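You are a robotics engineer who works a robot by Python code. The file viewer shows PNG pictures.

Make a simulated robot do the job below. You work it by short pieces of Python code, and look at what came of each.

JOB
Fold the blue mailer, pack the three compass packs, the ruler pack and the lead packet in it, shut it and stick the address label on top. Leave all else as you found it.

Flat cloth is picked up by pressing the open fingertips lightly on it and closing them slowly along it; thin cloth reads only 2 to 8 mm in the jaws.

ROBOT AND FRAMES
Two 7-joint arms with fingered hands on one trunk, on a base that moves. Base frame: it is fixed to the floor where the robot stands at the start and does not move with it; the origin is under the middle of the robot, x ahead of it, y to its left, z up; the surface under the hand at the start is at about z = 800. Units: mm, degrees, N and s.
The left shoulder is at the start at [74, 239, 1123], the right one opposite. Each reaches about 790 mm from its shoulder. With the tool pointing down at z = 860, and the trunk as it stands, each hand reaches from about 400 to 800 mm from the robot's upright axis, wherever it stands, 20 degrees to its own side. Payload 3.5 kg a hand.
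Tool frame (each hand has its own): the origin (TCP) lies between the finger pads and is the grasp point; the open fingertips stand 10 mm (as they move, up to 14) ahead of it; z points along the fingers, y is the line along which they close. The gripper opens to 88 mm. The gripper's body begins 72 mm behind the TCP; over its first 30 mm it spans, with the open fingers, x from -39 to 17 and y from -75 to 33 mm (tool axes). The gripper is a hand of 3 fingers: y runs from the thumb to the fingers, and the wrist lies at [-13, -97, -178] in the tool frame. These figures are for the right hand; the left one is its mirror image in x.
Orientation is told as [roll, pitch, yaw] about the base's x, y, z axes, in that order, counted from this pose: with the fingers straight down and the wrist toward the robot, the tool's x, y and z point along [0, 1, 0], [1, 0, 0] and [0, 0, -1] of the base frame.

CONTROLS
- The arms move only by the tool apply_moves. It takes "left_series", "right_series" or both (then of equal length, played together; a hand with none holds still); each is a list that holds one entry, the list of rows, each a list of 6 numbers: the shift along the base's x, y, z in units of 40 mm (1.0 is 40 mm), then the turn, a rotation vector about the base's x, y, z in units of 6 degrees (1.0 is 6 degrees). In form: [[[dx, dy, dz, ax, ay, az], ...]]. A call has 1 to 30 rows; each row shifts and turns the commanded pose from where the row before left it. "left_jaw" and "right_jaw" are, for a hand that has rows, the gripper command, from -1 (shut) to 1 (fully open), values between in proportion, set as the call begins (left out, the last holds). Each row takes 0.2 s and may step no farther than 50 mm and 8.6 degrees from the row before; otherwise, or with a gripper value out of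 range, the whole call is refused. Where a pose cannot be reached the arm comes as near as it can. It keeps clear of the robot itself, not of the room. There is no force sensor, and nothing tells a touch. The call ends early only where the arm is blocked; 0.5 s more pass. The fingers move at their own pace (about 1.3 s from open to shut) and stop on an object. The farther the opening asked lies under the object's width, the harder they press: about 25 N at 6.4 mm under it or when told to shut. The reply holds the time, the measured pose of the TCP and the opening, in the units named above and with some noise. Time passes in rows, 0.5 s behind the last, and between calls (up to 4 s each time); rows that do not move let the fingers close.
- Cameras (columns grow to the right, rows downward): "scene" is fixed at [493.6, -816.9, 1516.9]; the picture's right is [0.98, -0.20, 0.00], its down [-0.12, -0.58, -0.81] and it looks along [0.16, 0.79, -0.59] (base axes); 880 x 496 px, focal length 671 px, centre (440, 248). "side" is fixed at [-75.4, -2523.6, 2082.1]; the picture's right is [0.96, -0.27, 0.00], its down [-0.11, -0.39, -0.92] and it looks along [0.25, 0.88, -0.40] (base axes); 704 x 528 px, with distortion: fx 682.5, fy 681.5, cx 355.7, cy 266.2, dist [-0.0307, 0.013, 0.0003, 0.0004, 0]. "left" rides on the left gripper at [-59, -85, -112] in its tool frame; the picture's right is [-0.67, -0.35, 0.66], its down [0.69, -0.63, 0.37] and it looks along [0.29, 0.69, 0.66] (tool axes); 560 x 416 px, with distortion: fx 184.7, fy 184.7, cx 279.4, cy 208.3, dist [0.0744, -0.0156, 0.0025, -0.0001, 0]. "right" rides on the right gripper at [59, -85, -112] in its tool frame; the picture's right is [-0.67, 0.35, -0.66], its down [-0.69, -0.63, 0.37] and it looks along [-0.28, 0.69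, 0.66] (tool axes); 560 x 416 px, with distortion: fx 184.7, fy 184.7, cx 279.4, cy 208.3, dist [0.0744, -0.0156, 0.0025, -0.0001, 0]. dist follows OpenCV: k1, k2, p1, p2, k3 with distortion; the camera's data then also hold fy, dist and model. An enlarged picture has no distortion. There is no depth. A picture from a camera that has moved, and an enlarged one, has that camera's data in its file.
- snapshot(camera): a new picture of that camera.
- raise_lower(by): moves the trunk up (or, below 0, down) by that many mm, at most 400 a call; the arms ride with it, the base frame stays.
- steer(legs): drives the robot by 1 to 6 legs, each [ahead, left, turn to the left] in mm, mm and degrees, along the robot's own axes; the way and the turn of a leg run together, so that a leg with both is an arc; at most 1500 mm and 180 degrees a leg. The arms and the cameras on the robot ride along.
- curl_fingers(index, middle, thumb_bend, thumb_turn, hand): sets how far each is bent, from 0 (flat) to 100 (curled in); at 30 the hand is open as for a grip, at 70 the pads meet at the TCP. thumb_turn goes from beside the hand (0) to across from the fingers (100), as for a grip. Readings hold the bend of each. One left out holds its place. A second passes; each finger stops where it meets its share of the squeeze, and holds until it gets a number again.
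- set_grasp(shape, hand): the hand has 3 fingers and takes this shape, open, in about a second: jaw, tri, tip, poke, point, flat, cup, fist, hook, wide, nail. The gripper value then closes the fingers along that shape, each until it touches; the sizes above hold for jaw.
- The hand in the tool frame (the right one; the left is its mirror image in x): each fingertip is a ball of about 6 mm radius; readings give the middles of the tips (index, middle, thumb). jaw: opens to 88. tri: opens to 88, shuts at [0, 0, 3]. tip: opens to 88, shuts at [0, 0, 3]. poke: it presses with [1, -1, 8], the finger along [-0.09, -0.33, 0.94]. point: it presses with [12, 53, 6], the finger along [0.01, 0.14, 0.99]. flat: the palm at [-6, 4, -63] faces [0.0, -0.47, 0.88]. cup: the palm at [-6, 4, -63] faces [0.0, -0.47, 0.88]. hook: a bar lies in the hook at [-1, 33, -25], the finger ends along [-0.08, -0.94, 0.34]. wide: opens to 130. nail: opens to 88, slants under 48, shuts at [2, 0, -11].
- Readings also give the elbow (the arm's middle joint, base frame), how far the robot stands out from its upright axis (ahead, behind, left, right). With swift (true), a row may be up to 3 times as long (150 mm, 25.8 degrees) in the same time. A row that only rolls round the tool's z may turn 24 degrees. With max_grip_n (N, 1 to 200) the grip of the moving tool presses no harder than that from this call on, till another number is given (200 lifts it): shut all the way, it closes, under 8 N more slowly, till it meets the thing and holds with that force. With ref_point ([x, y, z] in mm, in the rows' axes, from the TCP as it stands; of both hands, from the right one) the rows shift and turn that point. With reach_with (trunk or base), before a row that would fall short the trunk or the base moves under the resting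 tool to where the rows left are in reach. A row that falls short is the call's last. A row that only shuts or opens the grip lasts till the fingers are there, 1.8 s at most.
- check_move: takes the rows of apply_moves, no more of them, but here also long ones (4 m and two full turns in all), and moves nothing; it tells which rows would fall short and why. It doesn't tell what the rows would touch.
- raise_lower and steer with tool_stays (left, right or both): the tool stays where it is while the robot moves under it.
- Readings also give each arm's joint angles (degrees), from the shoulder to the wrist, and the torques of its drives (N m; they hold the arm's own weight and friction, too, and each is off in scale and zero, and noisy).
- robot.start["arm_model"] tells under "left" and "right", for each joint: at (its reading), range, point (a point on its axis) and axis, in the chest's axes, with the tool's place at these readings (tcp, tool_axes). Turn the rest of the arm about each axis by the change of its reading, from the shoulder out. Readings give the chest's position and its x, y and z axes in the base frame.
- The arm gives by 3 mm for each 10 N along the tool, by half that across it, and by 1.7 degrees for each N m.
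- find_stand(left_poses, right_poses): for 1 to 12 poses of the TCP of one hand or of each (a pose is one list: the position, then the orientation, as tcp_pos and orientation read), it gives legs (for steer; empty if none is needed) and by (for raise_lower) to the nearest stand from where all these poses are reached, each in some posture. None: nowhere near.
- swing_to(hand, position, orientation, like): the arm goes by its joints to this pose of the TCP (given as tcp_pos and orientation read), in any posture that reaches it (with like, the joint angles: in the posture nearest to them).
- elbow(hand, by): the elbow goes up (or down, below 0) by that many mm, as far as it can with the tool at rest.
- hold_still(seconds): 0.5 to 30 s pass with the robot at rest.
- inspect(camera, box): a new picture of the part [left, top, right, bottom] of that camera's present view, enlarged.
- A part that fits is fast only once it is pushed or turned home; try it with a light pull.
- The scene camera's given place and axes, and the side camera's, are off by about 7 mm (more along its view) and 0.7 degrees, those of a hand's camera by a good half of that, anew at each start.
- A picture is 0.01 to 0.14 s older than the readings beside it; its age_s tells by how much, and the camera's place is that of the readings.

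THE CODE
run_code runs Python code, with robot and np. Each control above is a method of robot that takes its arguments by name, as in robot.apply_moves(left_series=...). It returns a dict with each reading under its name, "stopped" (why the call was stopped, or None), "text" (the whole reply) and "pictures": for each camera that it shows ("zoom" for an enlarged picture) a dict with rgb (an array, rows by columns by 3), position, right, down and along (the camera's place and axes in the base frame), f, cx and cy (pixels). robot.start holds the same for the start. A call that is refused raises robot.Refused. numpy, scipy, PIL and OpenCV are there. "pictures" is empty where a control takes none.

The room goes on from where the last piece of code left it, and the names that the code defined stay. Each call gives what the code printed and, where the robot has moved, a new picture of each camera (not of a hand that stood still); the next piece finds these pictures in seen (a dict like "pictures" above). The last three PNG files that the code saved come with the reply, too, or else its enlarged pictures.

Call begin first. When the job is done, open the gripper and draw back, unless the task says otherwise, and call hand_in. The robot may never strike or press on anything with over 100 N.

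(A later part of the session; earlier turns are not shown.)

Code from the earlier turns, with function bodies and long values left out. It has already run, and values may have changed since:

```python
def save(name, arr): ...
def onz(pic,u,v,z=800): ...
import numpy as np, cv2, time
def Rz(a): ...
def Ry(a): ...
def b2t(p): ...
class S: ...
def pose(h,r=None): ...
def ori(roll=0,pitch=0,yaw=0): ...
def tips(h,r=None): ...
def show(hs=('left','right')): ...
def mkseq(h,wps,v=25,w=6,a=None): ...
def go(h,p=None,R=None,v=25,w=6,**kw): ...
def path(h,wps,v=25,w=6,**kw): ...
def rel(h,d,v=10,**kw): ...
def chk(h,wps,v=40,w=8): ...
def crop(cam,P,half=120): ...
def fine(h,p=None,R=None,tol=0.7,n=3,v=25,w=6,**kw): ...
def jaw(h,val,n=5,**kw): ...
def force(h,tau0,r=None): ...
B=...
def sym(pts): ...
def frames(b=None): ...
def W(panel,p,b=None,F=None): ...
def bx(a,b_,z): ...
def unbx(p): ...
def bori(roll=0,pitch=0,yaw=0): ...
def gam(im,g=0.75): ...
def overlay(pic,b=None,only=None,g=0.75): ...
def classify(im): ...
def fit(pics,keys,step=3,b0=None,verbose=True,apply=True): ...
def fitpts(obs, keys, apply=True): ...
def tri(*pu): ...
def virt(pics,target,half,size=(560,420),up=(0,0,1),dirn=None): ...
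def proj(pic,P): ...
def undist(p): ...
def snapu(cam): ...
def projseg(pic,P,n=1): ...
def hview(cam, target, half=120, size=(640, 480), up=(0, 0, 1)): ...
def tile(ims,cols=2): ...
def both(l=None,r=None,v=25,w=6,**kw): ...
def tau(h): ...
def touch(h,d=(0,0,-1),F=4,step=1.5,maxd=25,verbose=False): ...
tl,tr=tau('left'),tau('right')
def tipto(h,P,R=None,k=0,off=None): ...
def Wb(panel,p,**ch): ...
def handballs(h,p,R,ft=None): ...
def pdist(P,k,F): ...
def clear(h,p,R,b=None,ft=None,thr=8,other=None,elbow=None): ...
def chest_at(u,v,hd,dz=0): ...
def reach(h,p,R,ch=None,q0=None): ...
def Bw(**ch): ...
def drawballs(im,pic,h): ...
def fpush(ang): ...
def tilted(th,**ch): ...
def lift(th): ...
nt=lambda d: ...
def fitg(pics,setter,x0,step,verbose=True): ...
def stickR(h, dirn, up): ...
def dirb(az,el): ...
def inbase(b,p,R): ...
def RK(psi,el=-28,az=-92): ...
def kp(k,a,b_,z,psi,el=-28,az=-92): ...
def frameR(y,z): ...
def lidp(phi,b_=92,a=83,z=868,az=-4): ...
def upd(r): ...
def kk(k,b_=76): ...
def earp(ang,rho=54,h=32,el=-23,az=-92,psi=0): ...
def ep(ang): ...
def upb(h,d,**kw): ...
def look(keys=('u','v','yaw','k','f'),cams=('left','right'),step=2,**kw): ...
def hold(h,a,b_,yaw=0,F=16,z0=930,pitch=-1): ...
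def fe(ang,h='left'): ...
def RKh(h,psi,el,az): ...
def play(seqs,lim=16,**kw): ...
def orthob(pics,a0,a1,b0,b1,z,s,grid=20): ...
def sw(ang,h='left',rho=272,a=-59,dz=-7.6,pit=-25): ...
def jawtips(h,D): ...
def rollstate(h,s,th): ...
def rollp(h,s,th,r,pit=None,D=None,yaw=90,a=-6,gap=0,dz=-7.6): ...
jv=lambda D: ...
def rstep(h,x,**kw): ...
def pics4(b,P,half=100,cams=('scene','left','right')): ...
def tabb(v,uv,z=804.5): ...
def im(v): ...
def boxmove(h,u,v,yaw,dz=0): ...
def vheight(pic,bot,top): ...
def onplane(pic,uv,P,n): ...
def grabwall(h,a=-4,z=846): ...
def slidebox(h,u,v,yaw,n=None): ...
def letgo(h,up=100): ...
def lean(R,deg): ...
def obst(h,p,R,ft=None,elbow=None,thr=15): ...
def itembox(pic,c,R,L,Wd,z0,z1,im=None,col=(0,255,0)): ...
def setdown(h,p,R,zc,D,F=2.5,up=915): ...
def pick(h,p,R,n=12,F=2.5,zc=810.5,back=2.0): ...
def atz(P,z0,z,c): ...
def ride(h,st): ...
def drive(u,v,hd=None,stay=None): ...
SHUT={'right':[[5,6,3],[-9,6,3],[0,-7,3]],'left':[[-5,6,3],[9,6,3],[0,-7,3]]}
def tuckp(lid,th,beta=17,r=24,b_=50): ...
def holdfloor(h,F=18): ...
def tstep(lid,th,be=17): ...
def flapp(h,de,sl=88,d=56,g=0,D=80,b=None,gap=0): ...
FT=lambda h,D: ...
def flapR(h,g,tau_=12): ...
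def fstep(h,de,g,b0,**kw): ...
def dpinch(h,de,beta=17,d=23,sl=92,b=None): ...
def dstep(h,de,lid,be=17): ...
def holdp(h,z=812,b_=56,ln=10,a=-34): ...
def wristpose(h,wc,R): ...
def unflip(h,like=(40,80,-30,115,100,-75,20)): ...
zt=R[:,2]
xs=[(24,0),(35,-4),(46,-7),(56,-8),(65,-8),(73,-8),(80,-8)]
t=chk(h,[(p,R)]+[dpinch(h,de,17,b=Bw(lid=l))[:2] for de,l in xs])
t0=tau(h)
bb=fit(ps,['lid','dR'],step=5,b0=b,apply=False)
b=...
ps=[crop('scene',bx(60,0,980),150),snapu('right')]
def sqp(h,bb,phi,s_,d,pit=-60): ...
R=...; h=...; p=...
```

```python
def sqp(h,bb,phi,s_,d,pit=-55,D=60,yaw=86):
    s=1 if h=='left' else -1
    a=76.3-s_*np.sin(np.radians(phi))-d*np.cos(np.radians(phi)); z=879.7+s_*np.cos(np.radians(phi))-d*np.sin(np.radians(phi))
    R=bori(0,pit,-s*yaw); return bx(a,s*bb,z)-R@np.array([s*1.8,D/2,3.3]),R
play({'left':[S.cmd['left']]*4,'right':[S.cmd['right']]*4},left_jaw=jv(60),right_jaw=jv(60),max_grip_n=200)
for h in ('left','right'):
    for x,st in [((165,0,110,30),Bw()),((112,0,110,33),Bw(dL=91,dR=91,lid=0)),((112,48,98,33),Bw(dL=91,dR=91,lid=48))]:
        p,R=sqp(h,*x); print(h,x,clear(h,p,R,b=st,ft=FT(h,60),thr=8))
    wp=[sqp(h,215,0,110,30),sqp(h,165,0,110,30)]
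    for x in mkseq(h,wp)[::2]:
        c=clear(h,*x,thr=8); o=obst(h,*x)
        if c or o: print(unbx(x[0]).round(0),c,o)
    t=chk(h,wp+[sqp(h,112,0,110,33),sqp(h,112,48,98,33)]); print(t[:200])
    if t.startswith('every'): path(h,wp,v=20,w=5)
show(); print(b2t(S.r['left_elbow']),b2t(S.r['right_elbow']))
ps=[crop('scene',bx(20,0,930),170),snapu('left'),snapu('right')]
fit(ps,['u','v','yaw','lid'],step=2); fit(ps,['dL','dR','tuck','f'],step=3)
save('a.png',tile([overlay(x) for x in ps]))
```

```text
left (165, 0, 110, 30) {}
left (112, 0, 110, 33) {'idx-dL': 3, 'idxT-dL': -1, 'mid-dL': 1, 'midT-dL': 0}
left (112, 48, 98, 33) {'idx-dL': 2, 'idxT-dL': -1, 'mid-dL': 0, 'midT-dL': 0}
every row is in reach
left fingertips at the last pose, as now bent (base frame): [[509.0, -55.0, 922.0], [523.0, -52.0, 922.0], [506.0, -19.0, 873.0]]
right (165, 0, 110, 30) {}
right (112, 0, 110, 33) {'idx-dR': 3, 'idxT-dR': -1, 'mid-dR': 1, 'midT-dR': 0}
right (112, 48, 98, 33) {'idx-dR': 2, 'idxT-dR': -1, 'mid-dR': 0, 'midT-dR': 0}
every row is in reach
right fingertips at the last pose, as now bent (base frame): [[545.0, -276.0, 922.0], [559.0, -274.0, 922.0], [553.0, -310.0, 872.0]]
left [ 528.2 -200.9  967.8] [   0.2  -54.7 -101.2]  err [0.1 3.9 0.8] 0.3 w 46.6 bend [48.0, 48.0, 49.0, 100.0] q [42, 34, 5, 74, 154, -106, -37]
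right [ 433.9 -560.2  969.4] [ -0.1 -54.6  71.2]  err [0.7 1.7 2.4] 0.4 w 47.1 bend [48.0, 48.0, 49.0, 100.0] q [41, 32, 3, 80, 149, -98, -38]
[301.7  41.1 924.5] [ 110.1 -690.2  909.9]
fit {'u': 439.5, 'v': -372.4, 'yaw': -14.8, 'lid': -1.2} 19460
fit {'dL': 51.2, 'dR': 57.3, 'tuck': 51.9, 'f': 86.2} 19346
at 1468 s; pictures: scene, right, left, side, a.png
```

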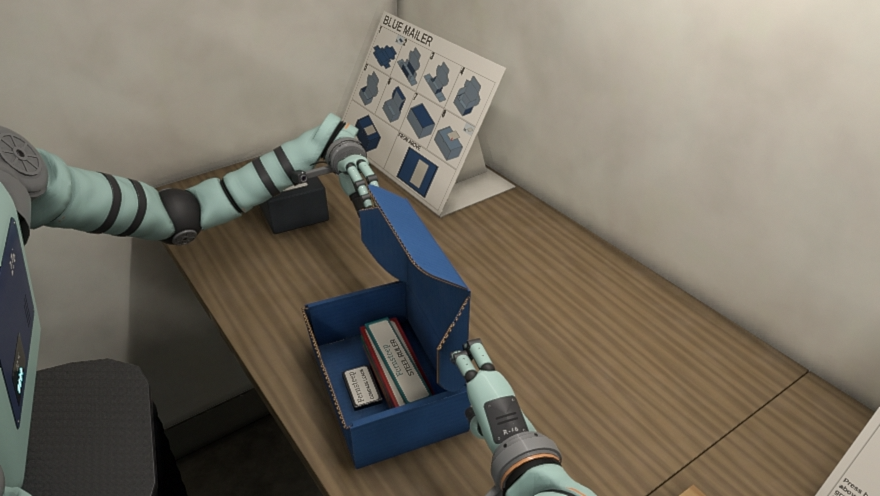

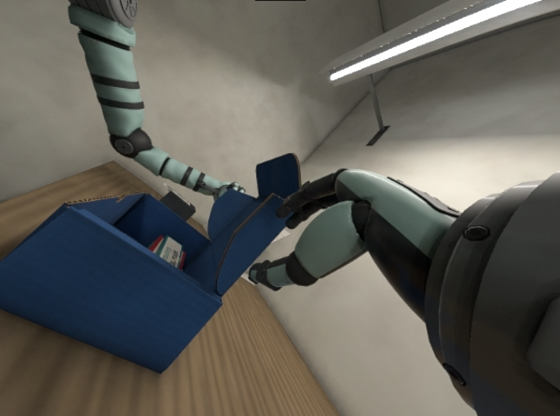

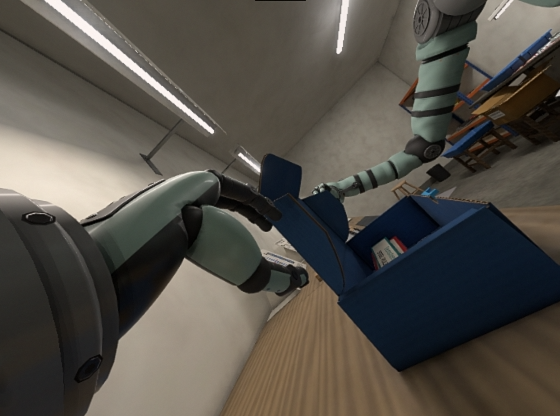

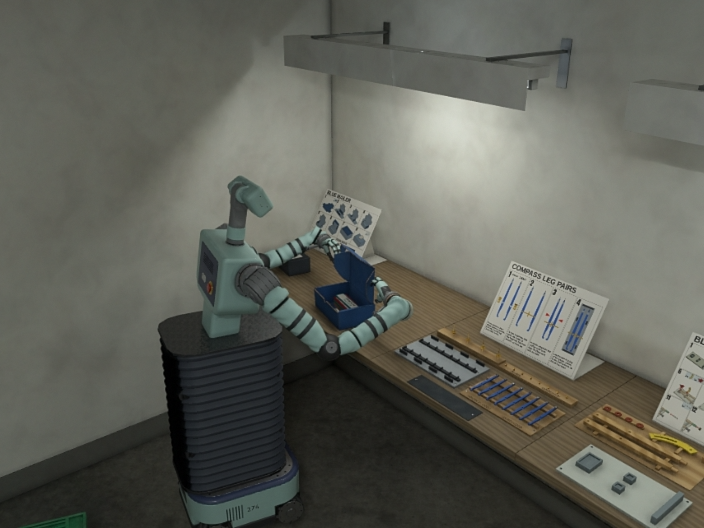

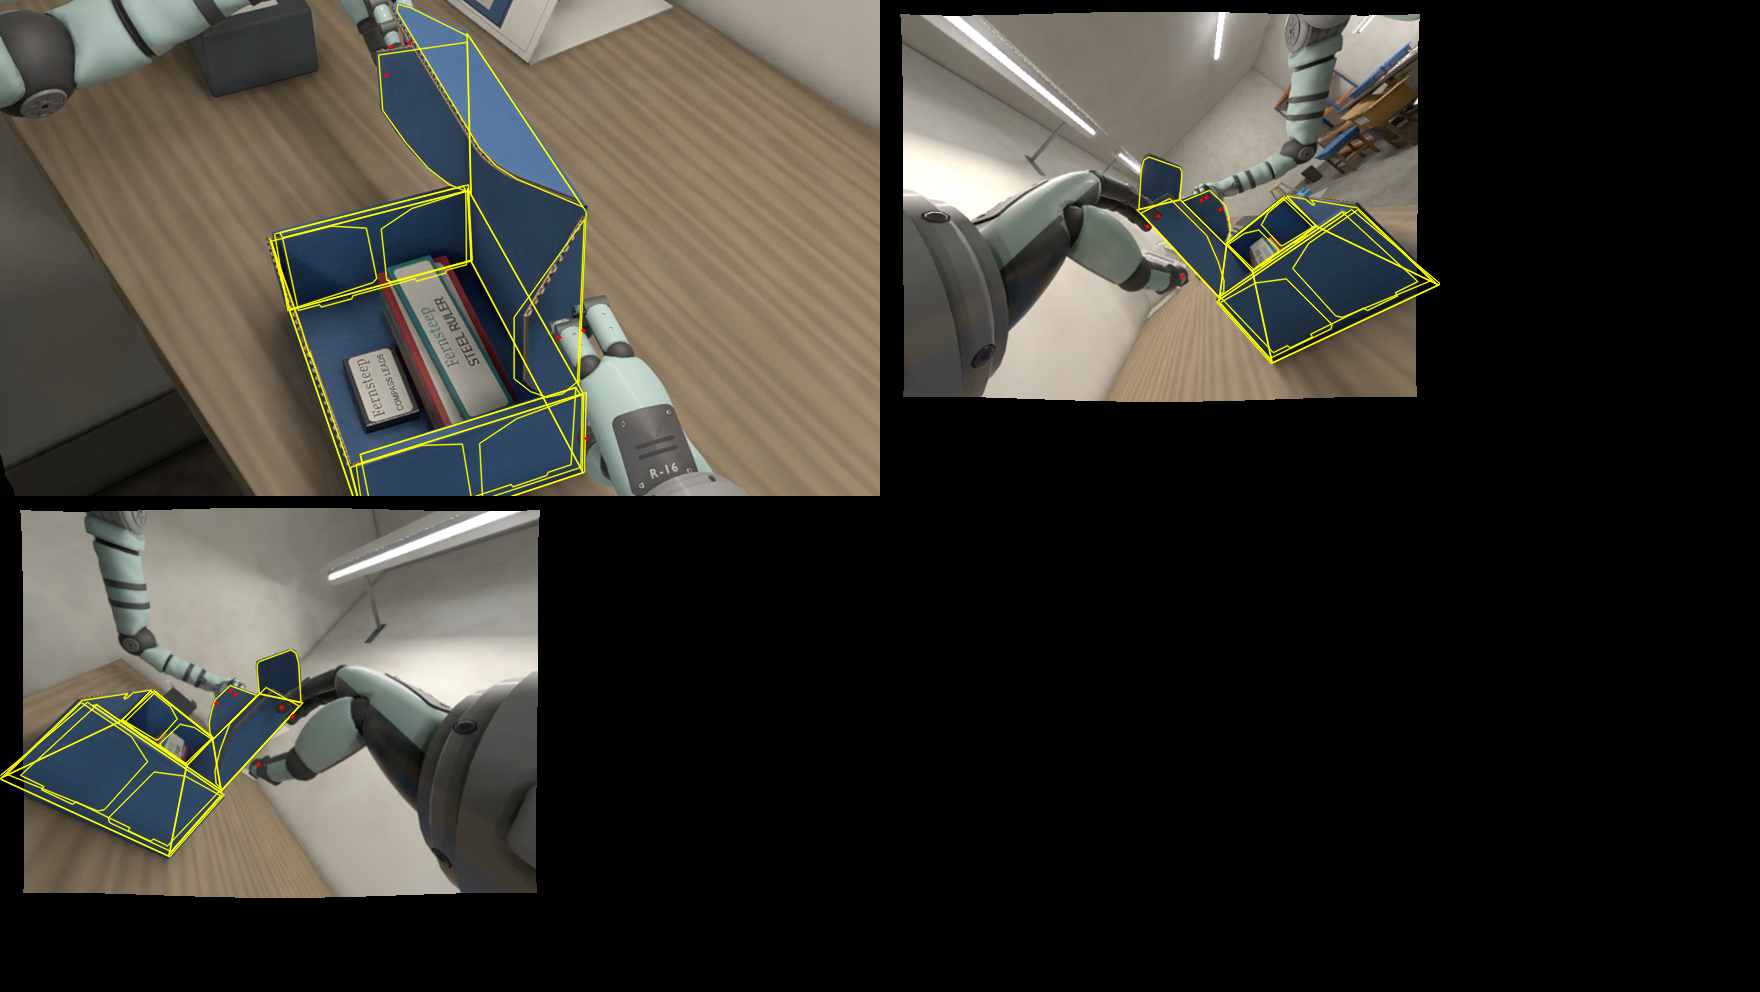

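```python
OFFS={'left':np.zeros(3),'right':np.zeros(3)}
def sq(bl,br,phi,s_,d,v=4):
    l=sqp('left',bl,phi,s_,d); r=sqp('right',br,phi,s_,d)
    both((l[0]-OFFS['left'],l[1]),(r[0]-OFFS['right'],r[1]),v=v)
    print((bl,br,phi),'L',force('left',tl),[unbx(x).round(1) for x in tips('left')[:2]],'R',force('right',tr),[unbx(x).round(1) for x in tips('right')[:2]])
tl,tr=tau('left'),tau('right')
sq(153,153,0,110,32)
for h in OFFS: OFFS[h]=pose(h)[0]-S.cmd[h][0]
print(OFFS); tl,tr=tau('left'),tau('right')
for bb in (140,128,120,115): sq(bb,bb,0,110,32)
def views3(b):
    s1=crop('scene',bx(30,0,950),120); vl=hview('left',bx(30,105,930),80); vr=hview('right',bx(30,-105,930),80); return s1,vl,vr
b=Bw(dL=87,dR=87); vs=views3(b)
save('a.png',tile([overlay(x,b) for x in vs])); save('b.png',tile([gam(x['rgb'],0.6) for x in vs]))
```

```text
(153, 153, 0) L [-0.6 -0.8  0.1] [array([ 36.8, 154.3, 990.3]), array([ 51.5, 154.6, 991.5])] R [-1.7 -2.   0.4] [array([  37.8, -152.7,  988.5]), array([  52.2, -153.6,  989.7])]
{'left': array([0.2, 2. , 1.6]), 'right': array([-0.1,  0. , -0.5])}
(140, 140, 0) L [0.4 1.3 0. ] [array([ 37.4, 139.2, 987.8]), array([ 52. , 139.6, 988.9])] R [ 1.6 -0.1 -0.3] [array([  39.1, -139.6,  989.4]), array([  52.8, -140. ,  990.4])]
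(128, 128, 0) L [0.8 2.7 0.3] [array([ 37. , 127.9, 988.1]), array([ 51.6, 128.3, 989.2])] R [ 0.2 -1.   0.1] [array([  39.2, -127.8,  989.1]), array([  54.4, -129.7,  990.3])]
(120, 120, 0) L [ 0.7  3.5 -0.4] [array([ 38.2, 122.3, 988.2]), array([ 53.2, 121.9, 988.7])] R [-0.2 -1.9  0.8] [array([  39.1, -118.6,  988.4]), array([  54.2, -119.5,  989.3])]
(115, 115, 0) L [-0.2  3.7  0.4] [array([ 36.4, 116.1, 989.3]), array([ 51.8, 117. , 989.2])] R [ 0.3 -2.3 -0.3] [array([  38.4, -113.3,  991. ]), array([  53.5, -114.3,  991.9])]
at 1473 s; pictures: scene, right, left, side, a.png, b.png
```

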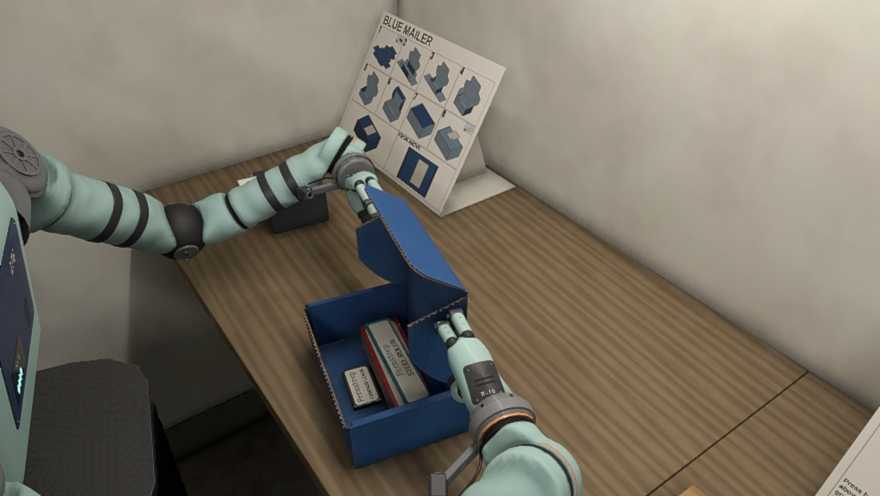

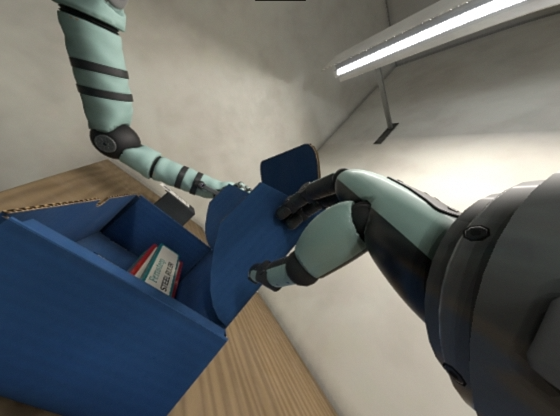

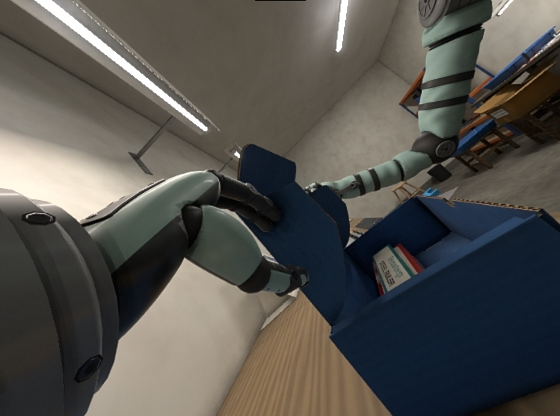

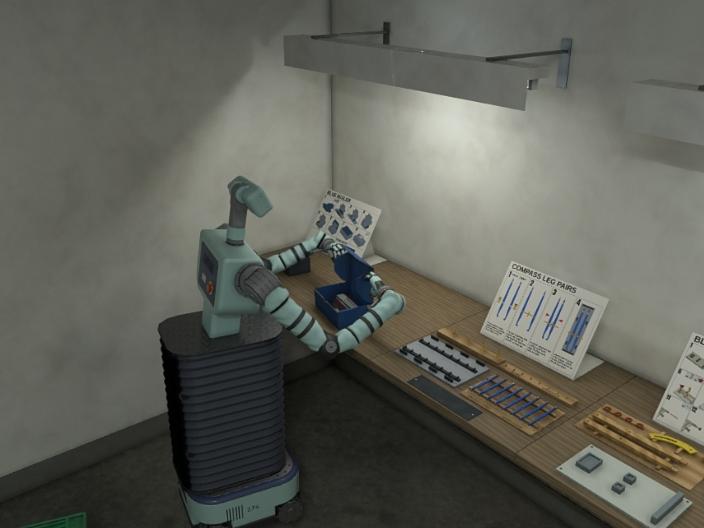

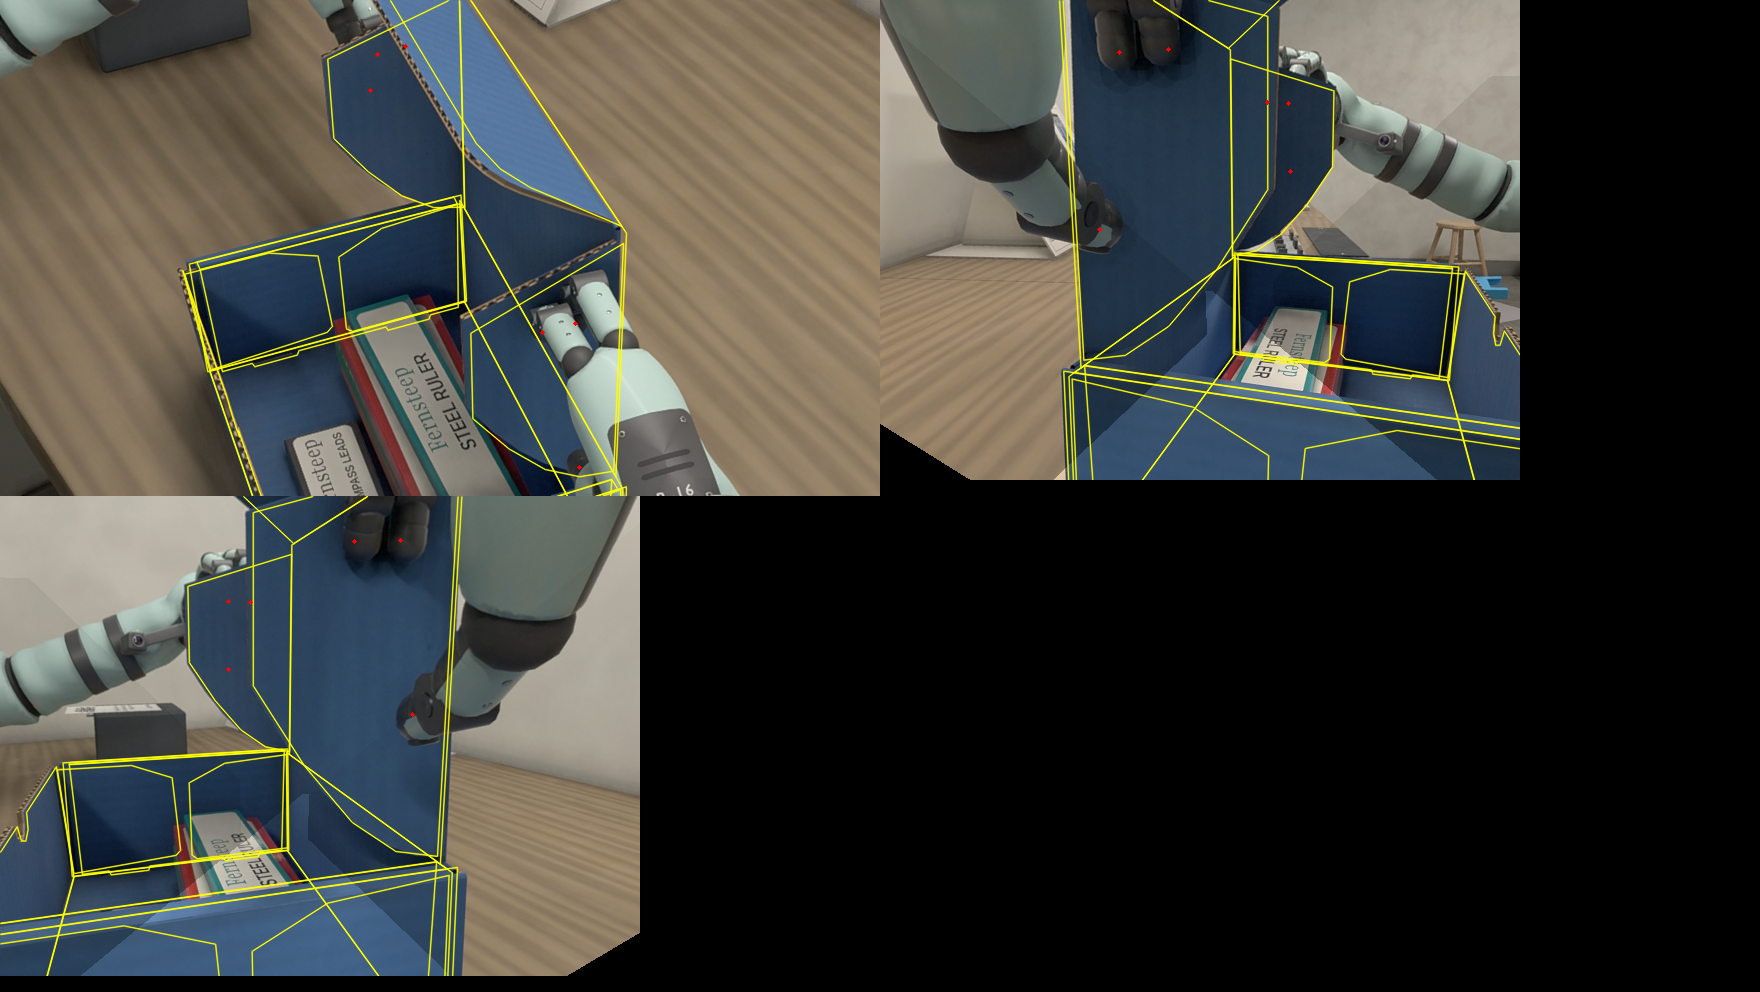

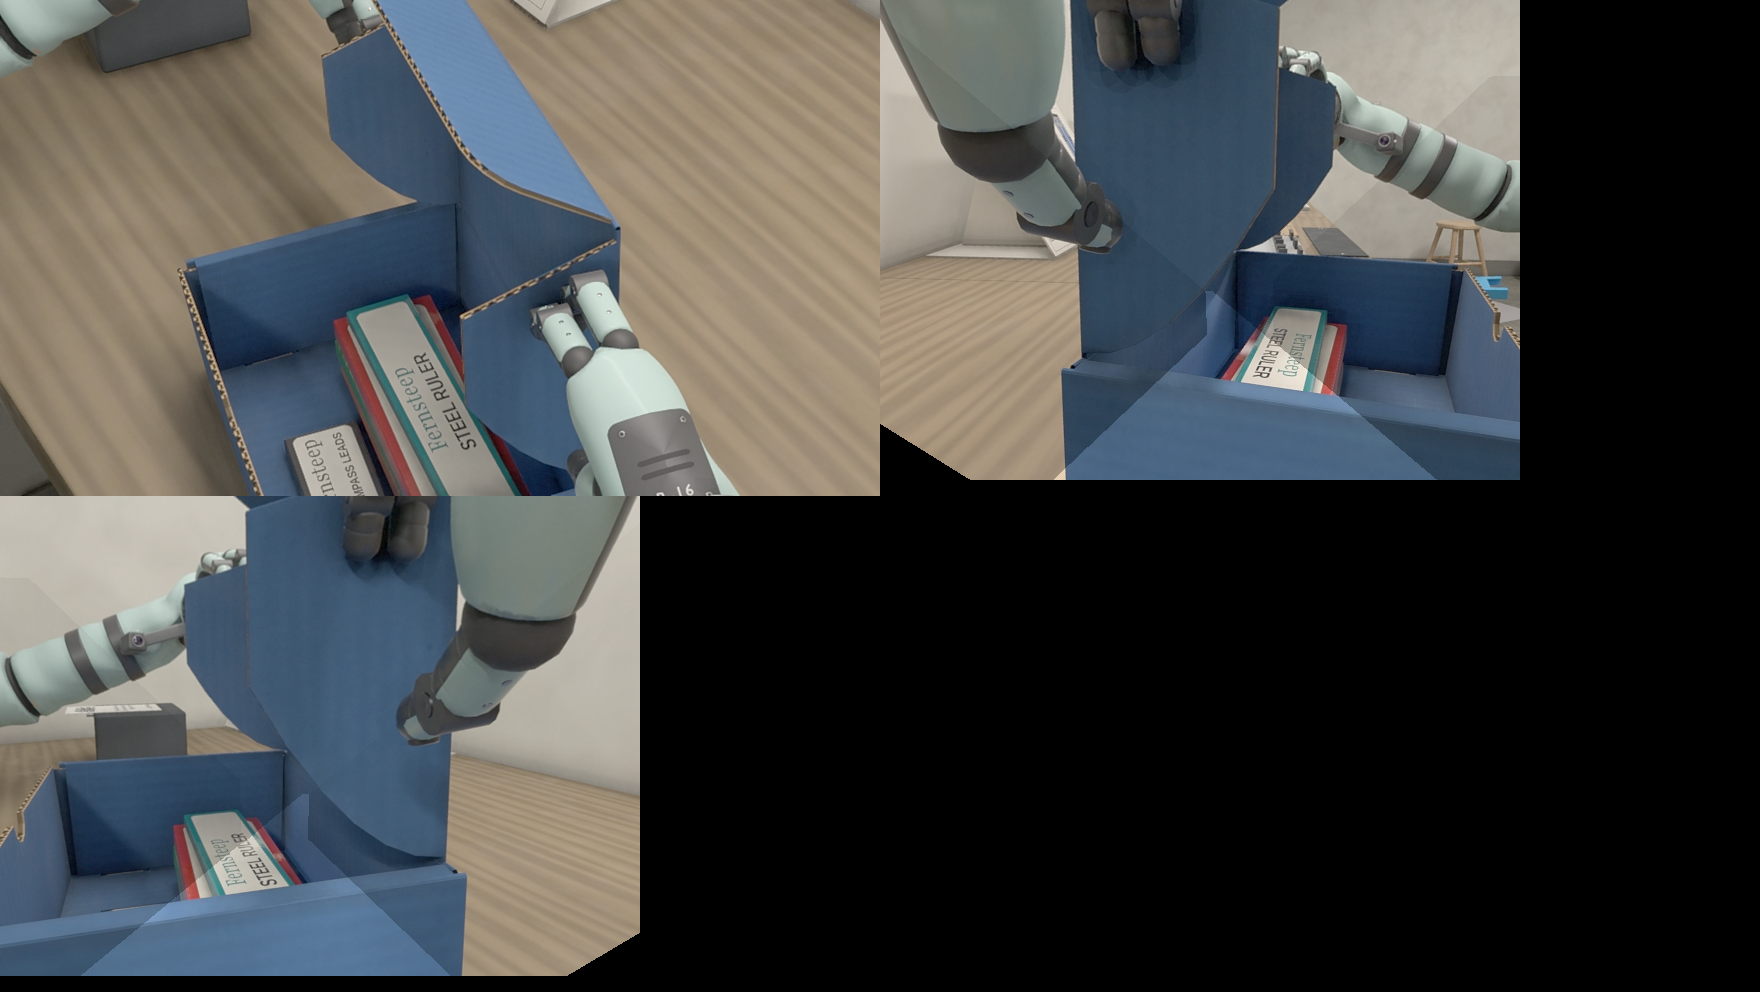

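```python
s1,vl,vr=vs
cR_=tri((s1,(461,318)),(vr,(246,15)),(vl,(456,86))); cL_=tri((s1,(322,56)),(vl,(399,8)),(vr,(184,89)))
print(unbx(cR_),unbx(cL_), np.linalg.norm(cR_-cL_))
print(unbx(tri((s1,(461,318)),(vr,(246,15)))),unbx(tri((s1,(322,56)),(vl,(399,8)))))
for uv in [(615,240),(619,228)]:
    print(unbx(onz(s1,*uv,1021.7 if uv[1]==240 else 1028.3)))
print(unbx(onz(s1,461,318,997)),unbx(onz(s1,322,56,997)),unbx(onz(s1,197,263,883)),unbx(onz(s1,455,203,883)))
```

```text
[   6.5 -101.7 1000.3] [  5.2 110.4 999.5] 212.16730951397858
[   7.  -101.3 1000.2] [   4.9  108.7 1000.6]
[  76.4 -102.5 1021.7]
[  78.  -103.1 1028.3]
[  7.6 -97.9 997. ] [  6.5 114.4 997. ] [-73.3 114.3 883. ] [ 71.9 109.6 883. ]
at 1473 s; pictures: none, as the robot has not moved
```

```python
sq(112.5,113.5,0,110,32)
for phi in (6,12,18,24): sq(112.5,113.5,phi,110-phi*0.25,32,v=4)
b=Bw(dL=93,dR=93,lid=20); vs=views3(b)
bb=fit([vs[0],snapu('left'),snapu('right')],['lid','u'],step=3,b0=b,apply=False)
save('a.png',tile([overlay(x,bb) for x in vs])); save('b.png',tile([gam(x['rgb'],0.6) for x in vs]))
```

```text
(112.5, 113.5, 0) L [1.  3.3 0.9] [array([ 38.6, 113.7, 988.7]), array([ 52.9, 113.9, 989. ])] R [ 0.4 -1.6 -0.8] [array([  38.6, -110.9,  990.5]), array([  53.7, -111.9,  991.4])]
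(112.5, 113.5, 6) L [1.6 3.5 1.1] [array([ 25.4, 114.4, 984.2]), array([ 39.7, 114.6, 984.4])] R [ 0.6 -1.4  1.3] [array([  28.6, -111.6,  986. ]), array([  42.9, -113.9,  985.6])]
(112.5, 113.5, 12) L [0.9 2.3 0.8] [array([ 15.6, 113.7, 977.4]), array([ 29.9, 113.9, 977.6])] R [ 0.7 -1.3  0.6] [array([  18.2, -112. ,  978.8]), array([  32.6, -114.5,  980.1])]
(112.5, 113.5, 18) L [1.3 1.8 0.5] [array([  7.4, 110.8, 968.7]), array([ 21.4, 111.9, 969.4])] R [ 0.5 -0.8  0.8] [array([   7.8, -110.5,  971.4]), array([  22.2, -113. ,  972.7])]
(112.5, 113.5, 24) L [1.  2.8 0.8] [array([ -2.1, 109.8, 961.7]), array([ 12. , 110.9, 962.4])] R [ 1.  -1.6  0.5] [array([  -0.6, -111.7,  962.4]), array([  13.7, -114.2,  963.7])]
fit {'lid': 7.1, 'u': 437.7} 24051
at 1480 s; pictures: scene, right, left, side, a.png, b.png
```

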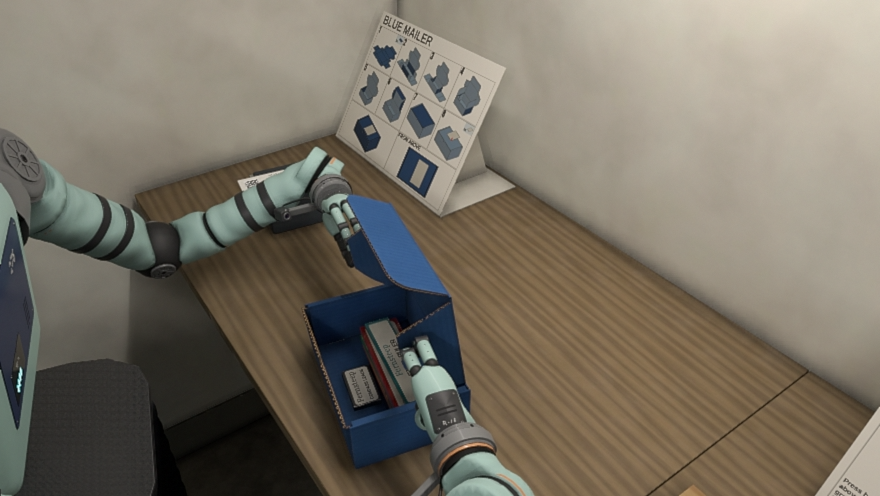

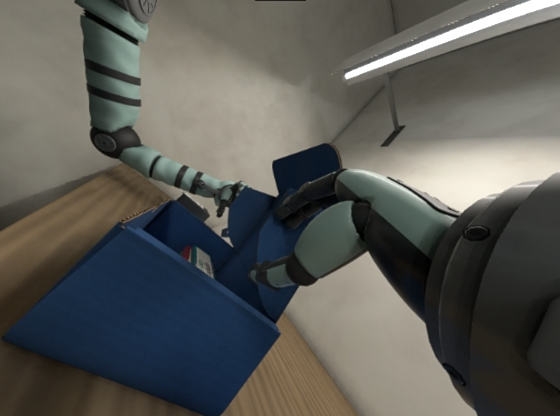

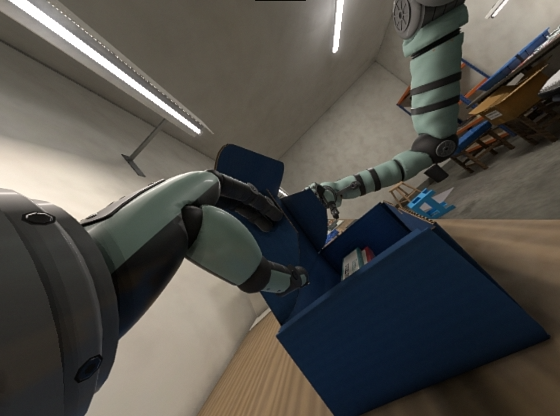

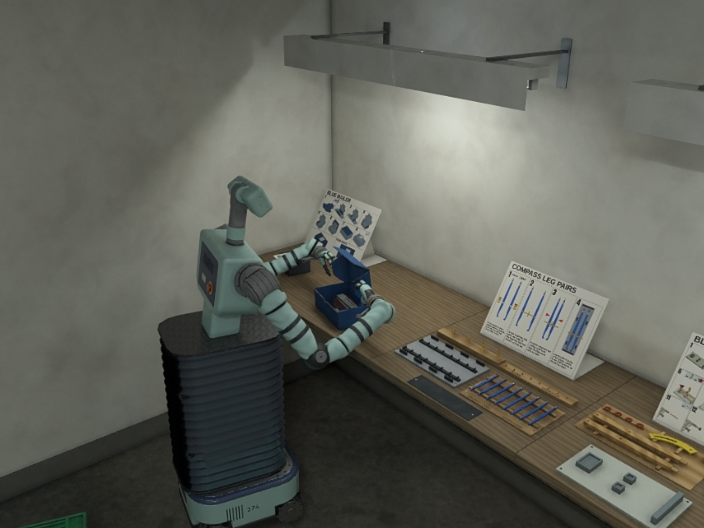

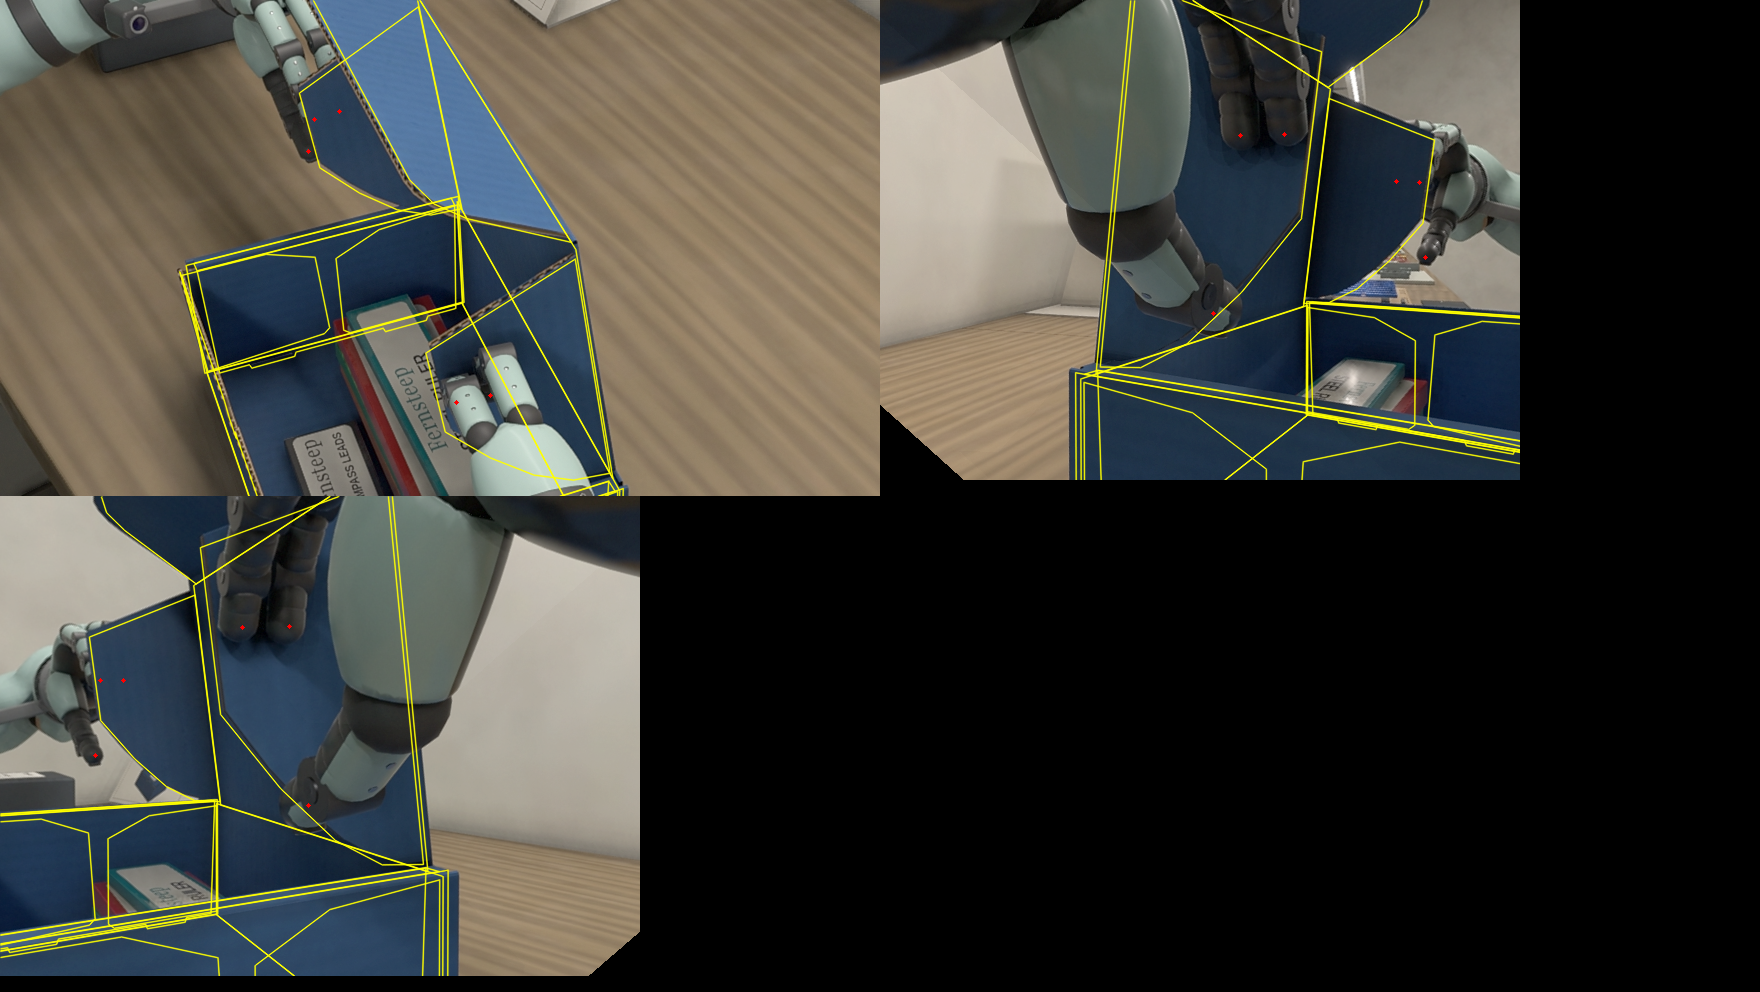

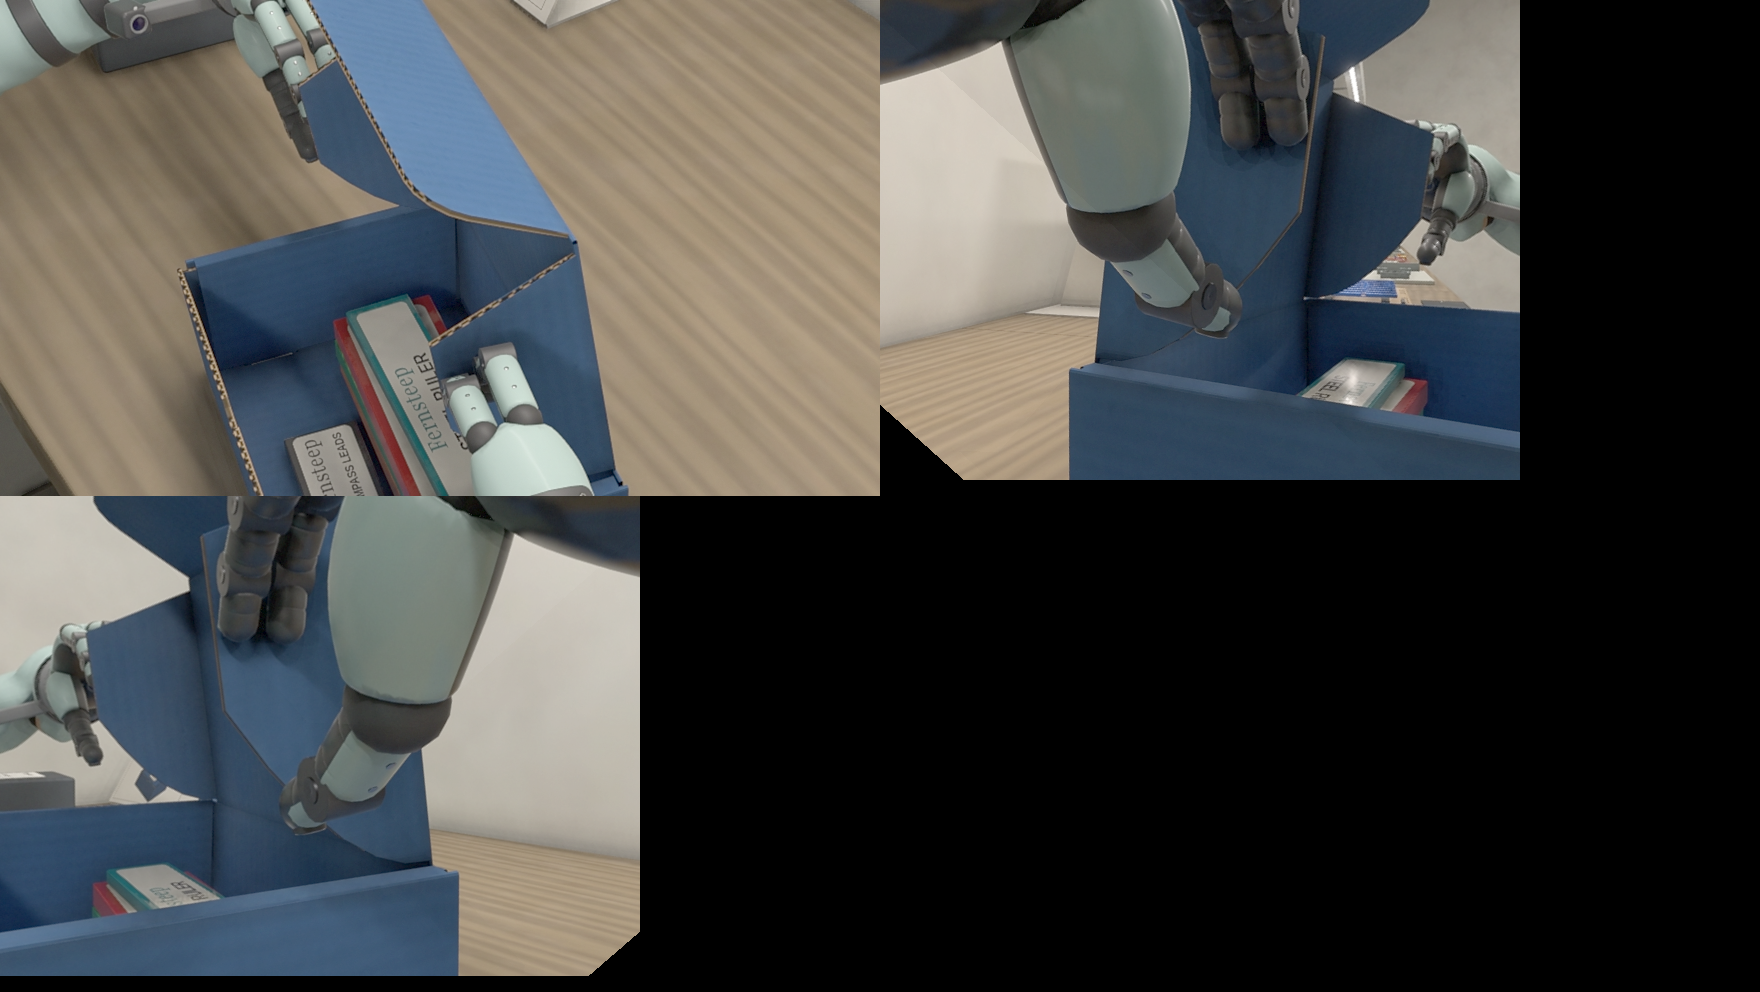

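```python
for phi in (16,8): sq(113.5,114.5,phi,108,32,v=4)
for bb_ in (122,134,150,175): sq(bb_,bb_,5,108,32,v=4)
ps=[crop('scene',bx(20,0,930),170),snapu('left'),snapu('right')]
B.update(dL=63,dR=63); fit(ps,['u','v','yaw','lid'],step=2); fit(ps,['dL','tuck'],step=3); B['dR']=B['dL']
save('a.png',tile([overlay(x) for x in ps]))
def lidpt(phi,s_,d,b_): return bx(76.3-s_*np.sin(np.radians(phi))-d*np.cos(np.radians(phi)),b_,879.7+s_*np.cos(np.radians(phi))-d*np.sin(np.radians(phi)))
def strad(h,bb,phi,roll=None,th=53,r=26,D=80,dt=32,ov=21):
    # thumb on flap at b=bb, fingers over the tuck's outer face
    s=1 if h=='left' else -1; t=np.radians(th); roll=phi if roll is None else roll
    F=lidpt(phi,148.6+r*np.cos(t)+10.5*np.sin(t),r*np.sin(t)-10.5*np.cos(t),s*(bb-ov))
    pit=-np.degrees(np.arccos(ov/D))
    R=Rz(B['yaw'])@Ry(-roll)@ori(0,pit,-s*90)
    return F-R@np.array([s*1.8,D/2+0.3,3.3]),R
for h in ('left','right'):
    q0=S.r[h+'_joint angles']; wp=[]
    for bb_,phi,ro in [(170,-3,-12),(112.5,-3,-12),(112.5,15,3),(112.5,30,15),(112.5,45,27)]:
        p,R=strad(h,bb_,phi,ro); wp.append((p,R)); q=reach(h,p,R,q0=q0); q0=q[0]
        st=Bw(dL=92,dR=92,lid=max(phi,0)) if bb_<150 else Bw()
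        T=p+R@np.array([0,-40,2]); Q=(T-frames(st)['lid'][:3,3])@frames(st)['lid'][:3,:3]
        print(h,phi,q[:2],q[2].round(0),'thumb s,b,d',(Q-[154.4,0,0]).round(0),clear(h,p,R,b=st,ft=FT(h,80),thr=8),obst(h,p,R,elbow=q[2],thr=20))
    print(chk(h,wp)[:250])
```

```text
(113.5, 114.5, 16) L [ 0.7  2.  -0.1] [array([  7.6, 114.8, 972.2]), array([ 21.9, 113.8, 973.5])] R [ 0.4 -0.5 -0.2] [array([   9.7, -112.8,  975.7]), array([  25.1, -114. ,  976.4])]
(113.5, 114.5, 8) L [ 1.2  2.6 -0. ] [array([ 22.6, 113.7, 980.8]), array([ 36.9, 114.8, 981.3])] R [-0.3  0.1 -0. ] [array([  23.3, -112.3,  982.9]), array([  38.7, -113.5,  983.6])]
(122, 122, 5) L [ 0.2 -0.2 -0.2] [array([ 28. , 121. , 985.2]), array([ 42.4, 120.5, 985.3])] R [ 0.8 -0.4 -0.4] [array([  26. , -121.5,  986.2]), array([  41.9, -122.3,  986. ])]
(134, 134, 5) L [0.2 1.5 0. ] [array([ 26.1, 133. , 983.1]), array([ 41.3, 133.5, 984.3])] R [0.9 0.1 0.1] [array([  28.5, -132.4,  984.7]), array([  43. , -133.3,  984.9])]
(150, 150, 5) L [0.4 0.3 0.2] [array([ 28.3, 149.4, 980.9]), array([ 43.5, 149.9, 982.1])] R [1.  2.1 0.1] [array([  28. , -148.8,  984.5]), array([  42.6, -149.7,  984.7])]
(175, 175, 5) L [ 0.5 -0.6 -0.2] [array([ 26.8, 173.4, 981.8]), array([ 42., 174., 983.])] R [ 1.1  2.1 -0.4] [array([  29.6, -174.6,  987.8]), array([  44.2, -175.5,  988. ])]
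fit {'u': 438.0, 'v': -372.4, 'yaw': -14.8, 'lid': -1.6} 18257
fit {'dL': 66.3, 'tuck': 51.8} 18242
left -3 ([46, 26, 8, 66, 162, -102, -31], 0.0) [312.  -1. 917.] thumb s,b,d [ 97. 171.  26.] {} {}
left -3 ([46, 20, 6, 71, 154, -94, -34], 0.1) [305. -29. 904.] thumb s,b,d [ 98. 114.  23.] {'idxT-tuck': 5, 'thbT-dL': 2} {}
left 15 ([40, 18, 8, 80, 156, -100, -42], 0.0) [278. -25. 881.] thumb s,b,d [ 98. 114.  32.] {'idx-tuck': 4, 'idxT-tuck': -1, 'midT-tuck': 5, 'thbT-dL': 2} {}
left 30 ([35, 16, 9, 85, 159, -107, -50], 0.0) [255. -23. 864.] thumb s,b,d [ 99. 114.  36.] {'idx-tuck': 5, 'idxT-tuck': -1, 'midT-tuck': 5, 'thbT-dL': 2} {}
left 45 ([32, 13, 12, 87, 162, -119, -55], 0.2) [233. -31. 850.] thumb s,b,d [100. 114.  40.] {'idx-tuck': 5, 'idxT-tuck': 0, 'midT-tuck': 5, 'thbT-dL': 2} {}
every row is in reach
left fingertips at the last pose, as now bent (base frame): [[478.0, -78.0, 980.0], [491.0, -76.0, 987.0], [506.0, -55.0, 931.0]]
right -3 ([44, 26, 4, 71, 160, -93, -36], 0.2) [ 136. -663.  910.] thumb s,b,d [  97. -171.   26.] {} {}
right -3 ([45, 21, 1, 75, 152, -86, -38], 0.1) [ 147. -636.  901.] thumb s,b,d [  98. -114.   23.] {'idxT-tuck': 5, 'thbT-dR': 2} {}
right 15 ([39, 18, 3, 83, 154, -92, -47], 0.0) [ 121. -627.  878.] thumb s,b,d [  98. -114.   32.] {'idx-tuck': 4, 'idxT-tuck': -1, 'midT-tuck': 5, 'thbT-dR': 2} {}
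right 30 ([34, 17, 4, 88, 156, -99, -55], 0.0) [ 100. -617.  861.] thumb s,b,d [  99. -114.   36.] {'idx-tuck': 5, 'idxT-tuck': -1, 'midT-tuck': 5, 'thbT-dR': 2} {}
right 45 ([30, 15, 4, 90, 158, -107, -64], 0.0) [  80. -608.  849.] thumb s,b,d [ 100. -114.   40.] {'idx-tuck': 5, 'idxT-tuck': 0, 'midT-tuck': 5, 'thbT-dR': 2} {}
every row is in reach
right fingertips at the last pose, as now bent (base frame): [[510.0, -263.0, 980.0], [523.0, -261.0, 987.0], [544.0, -274.0, 930.0]]
at 1488 s; pictures: scene, right, left, side, a.png
```

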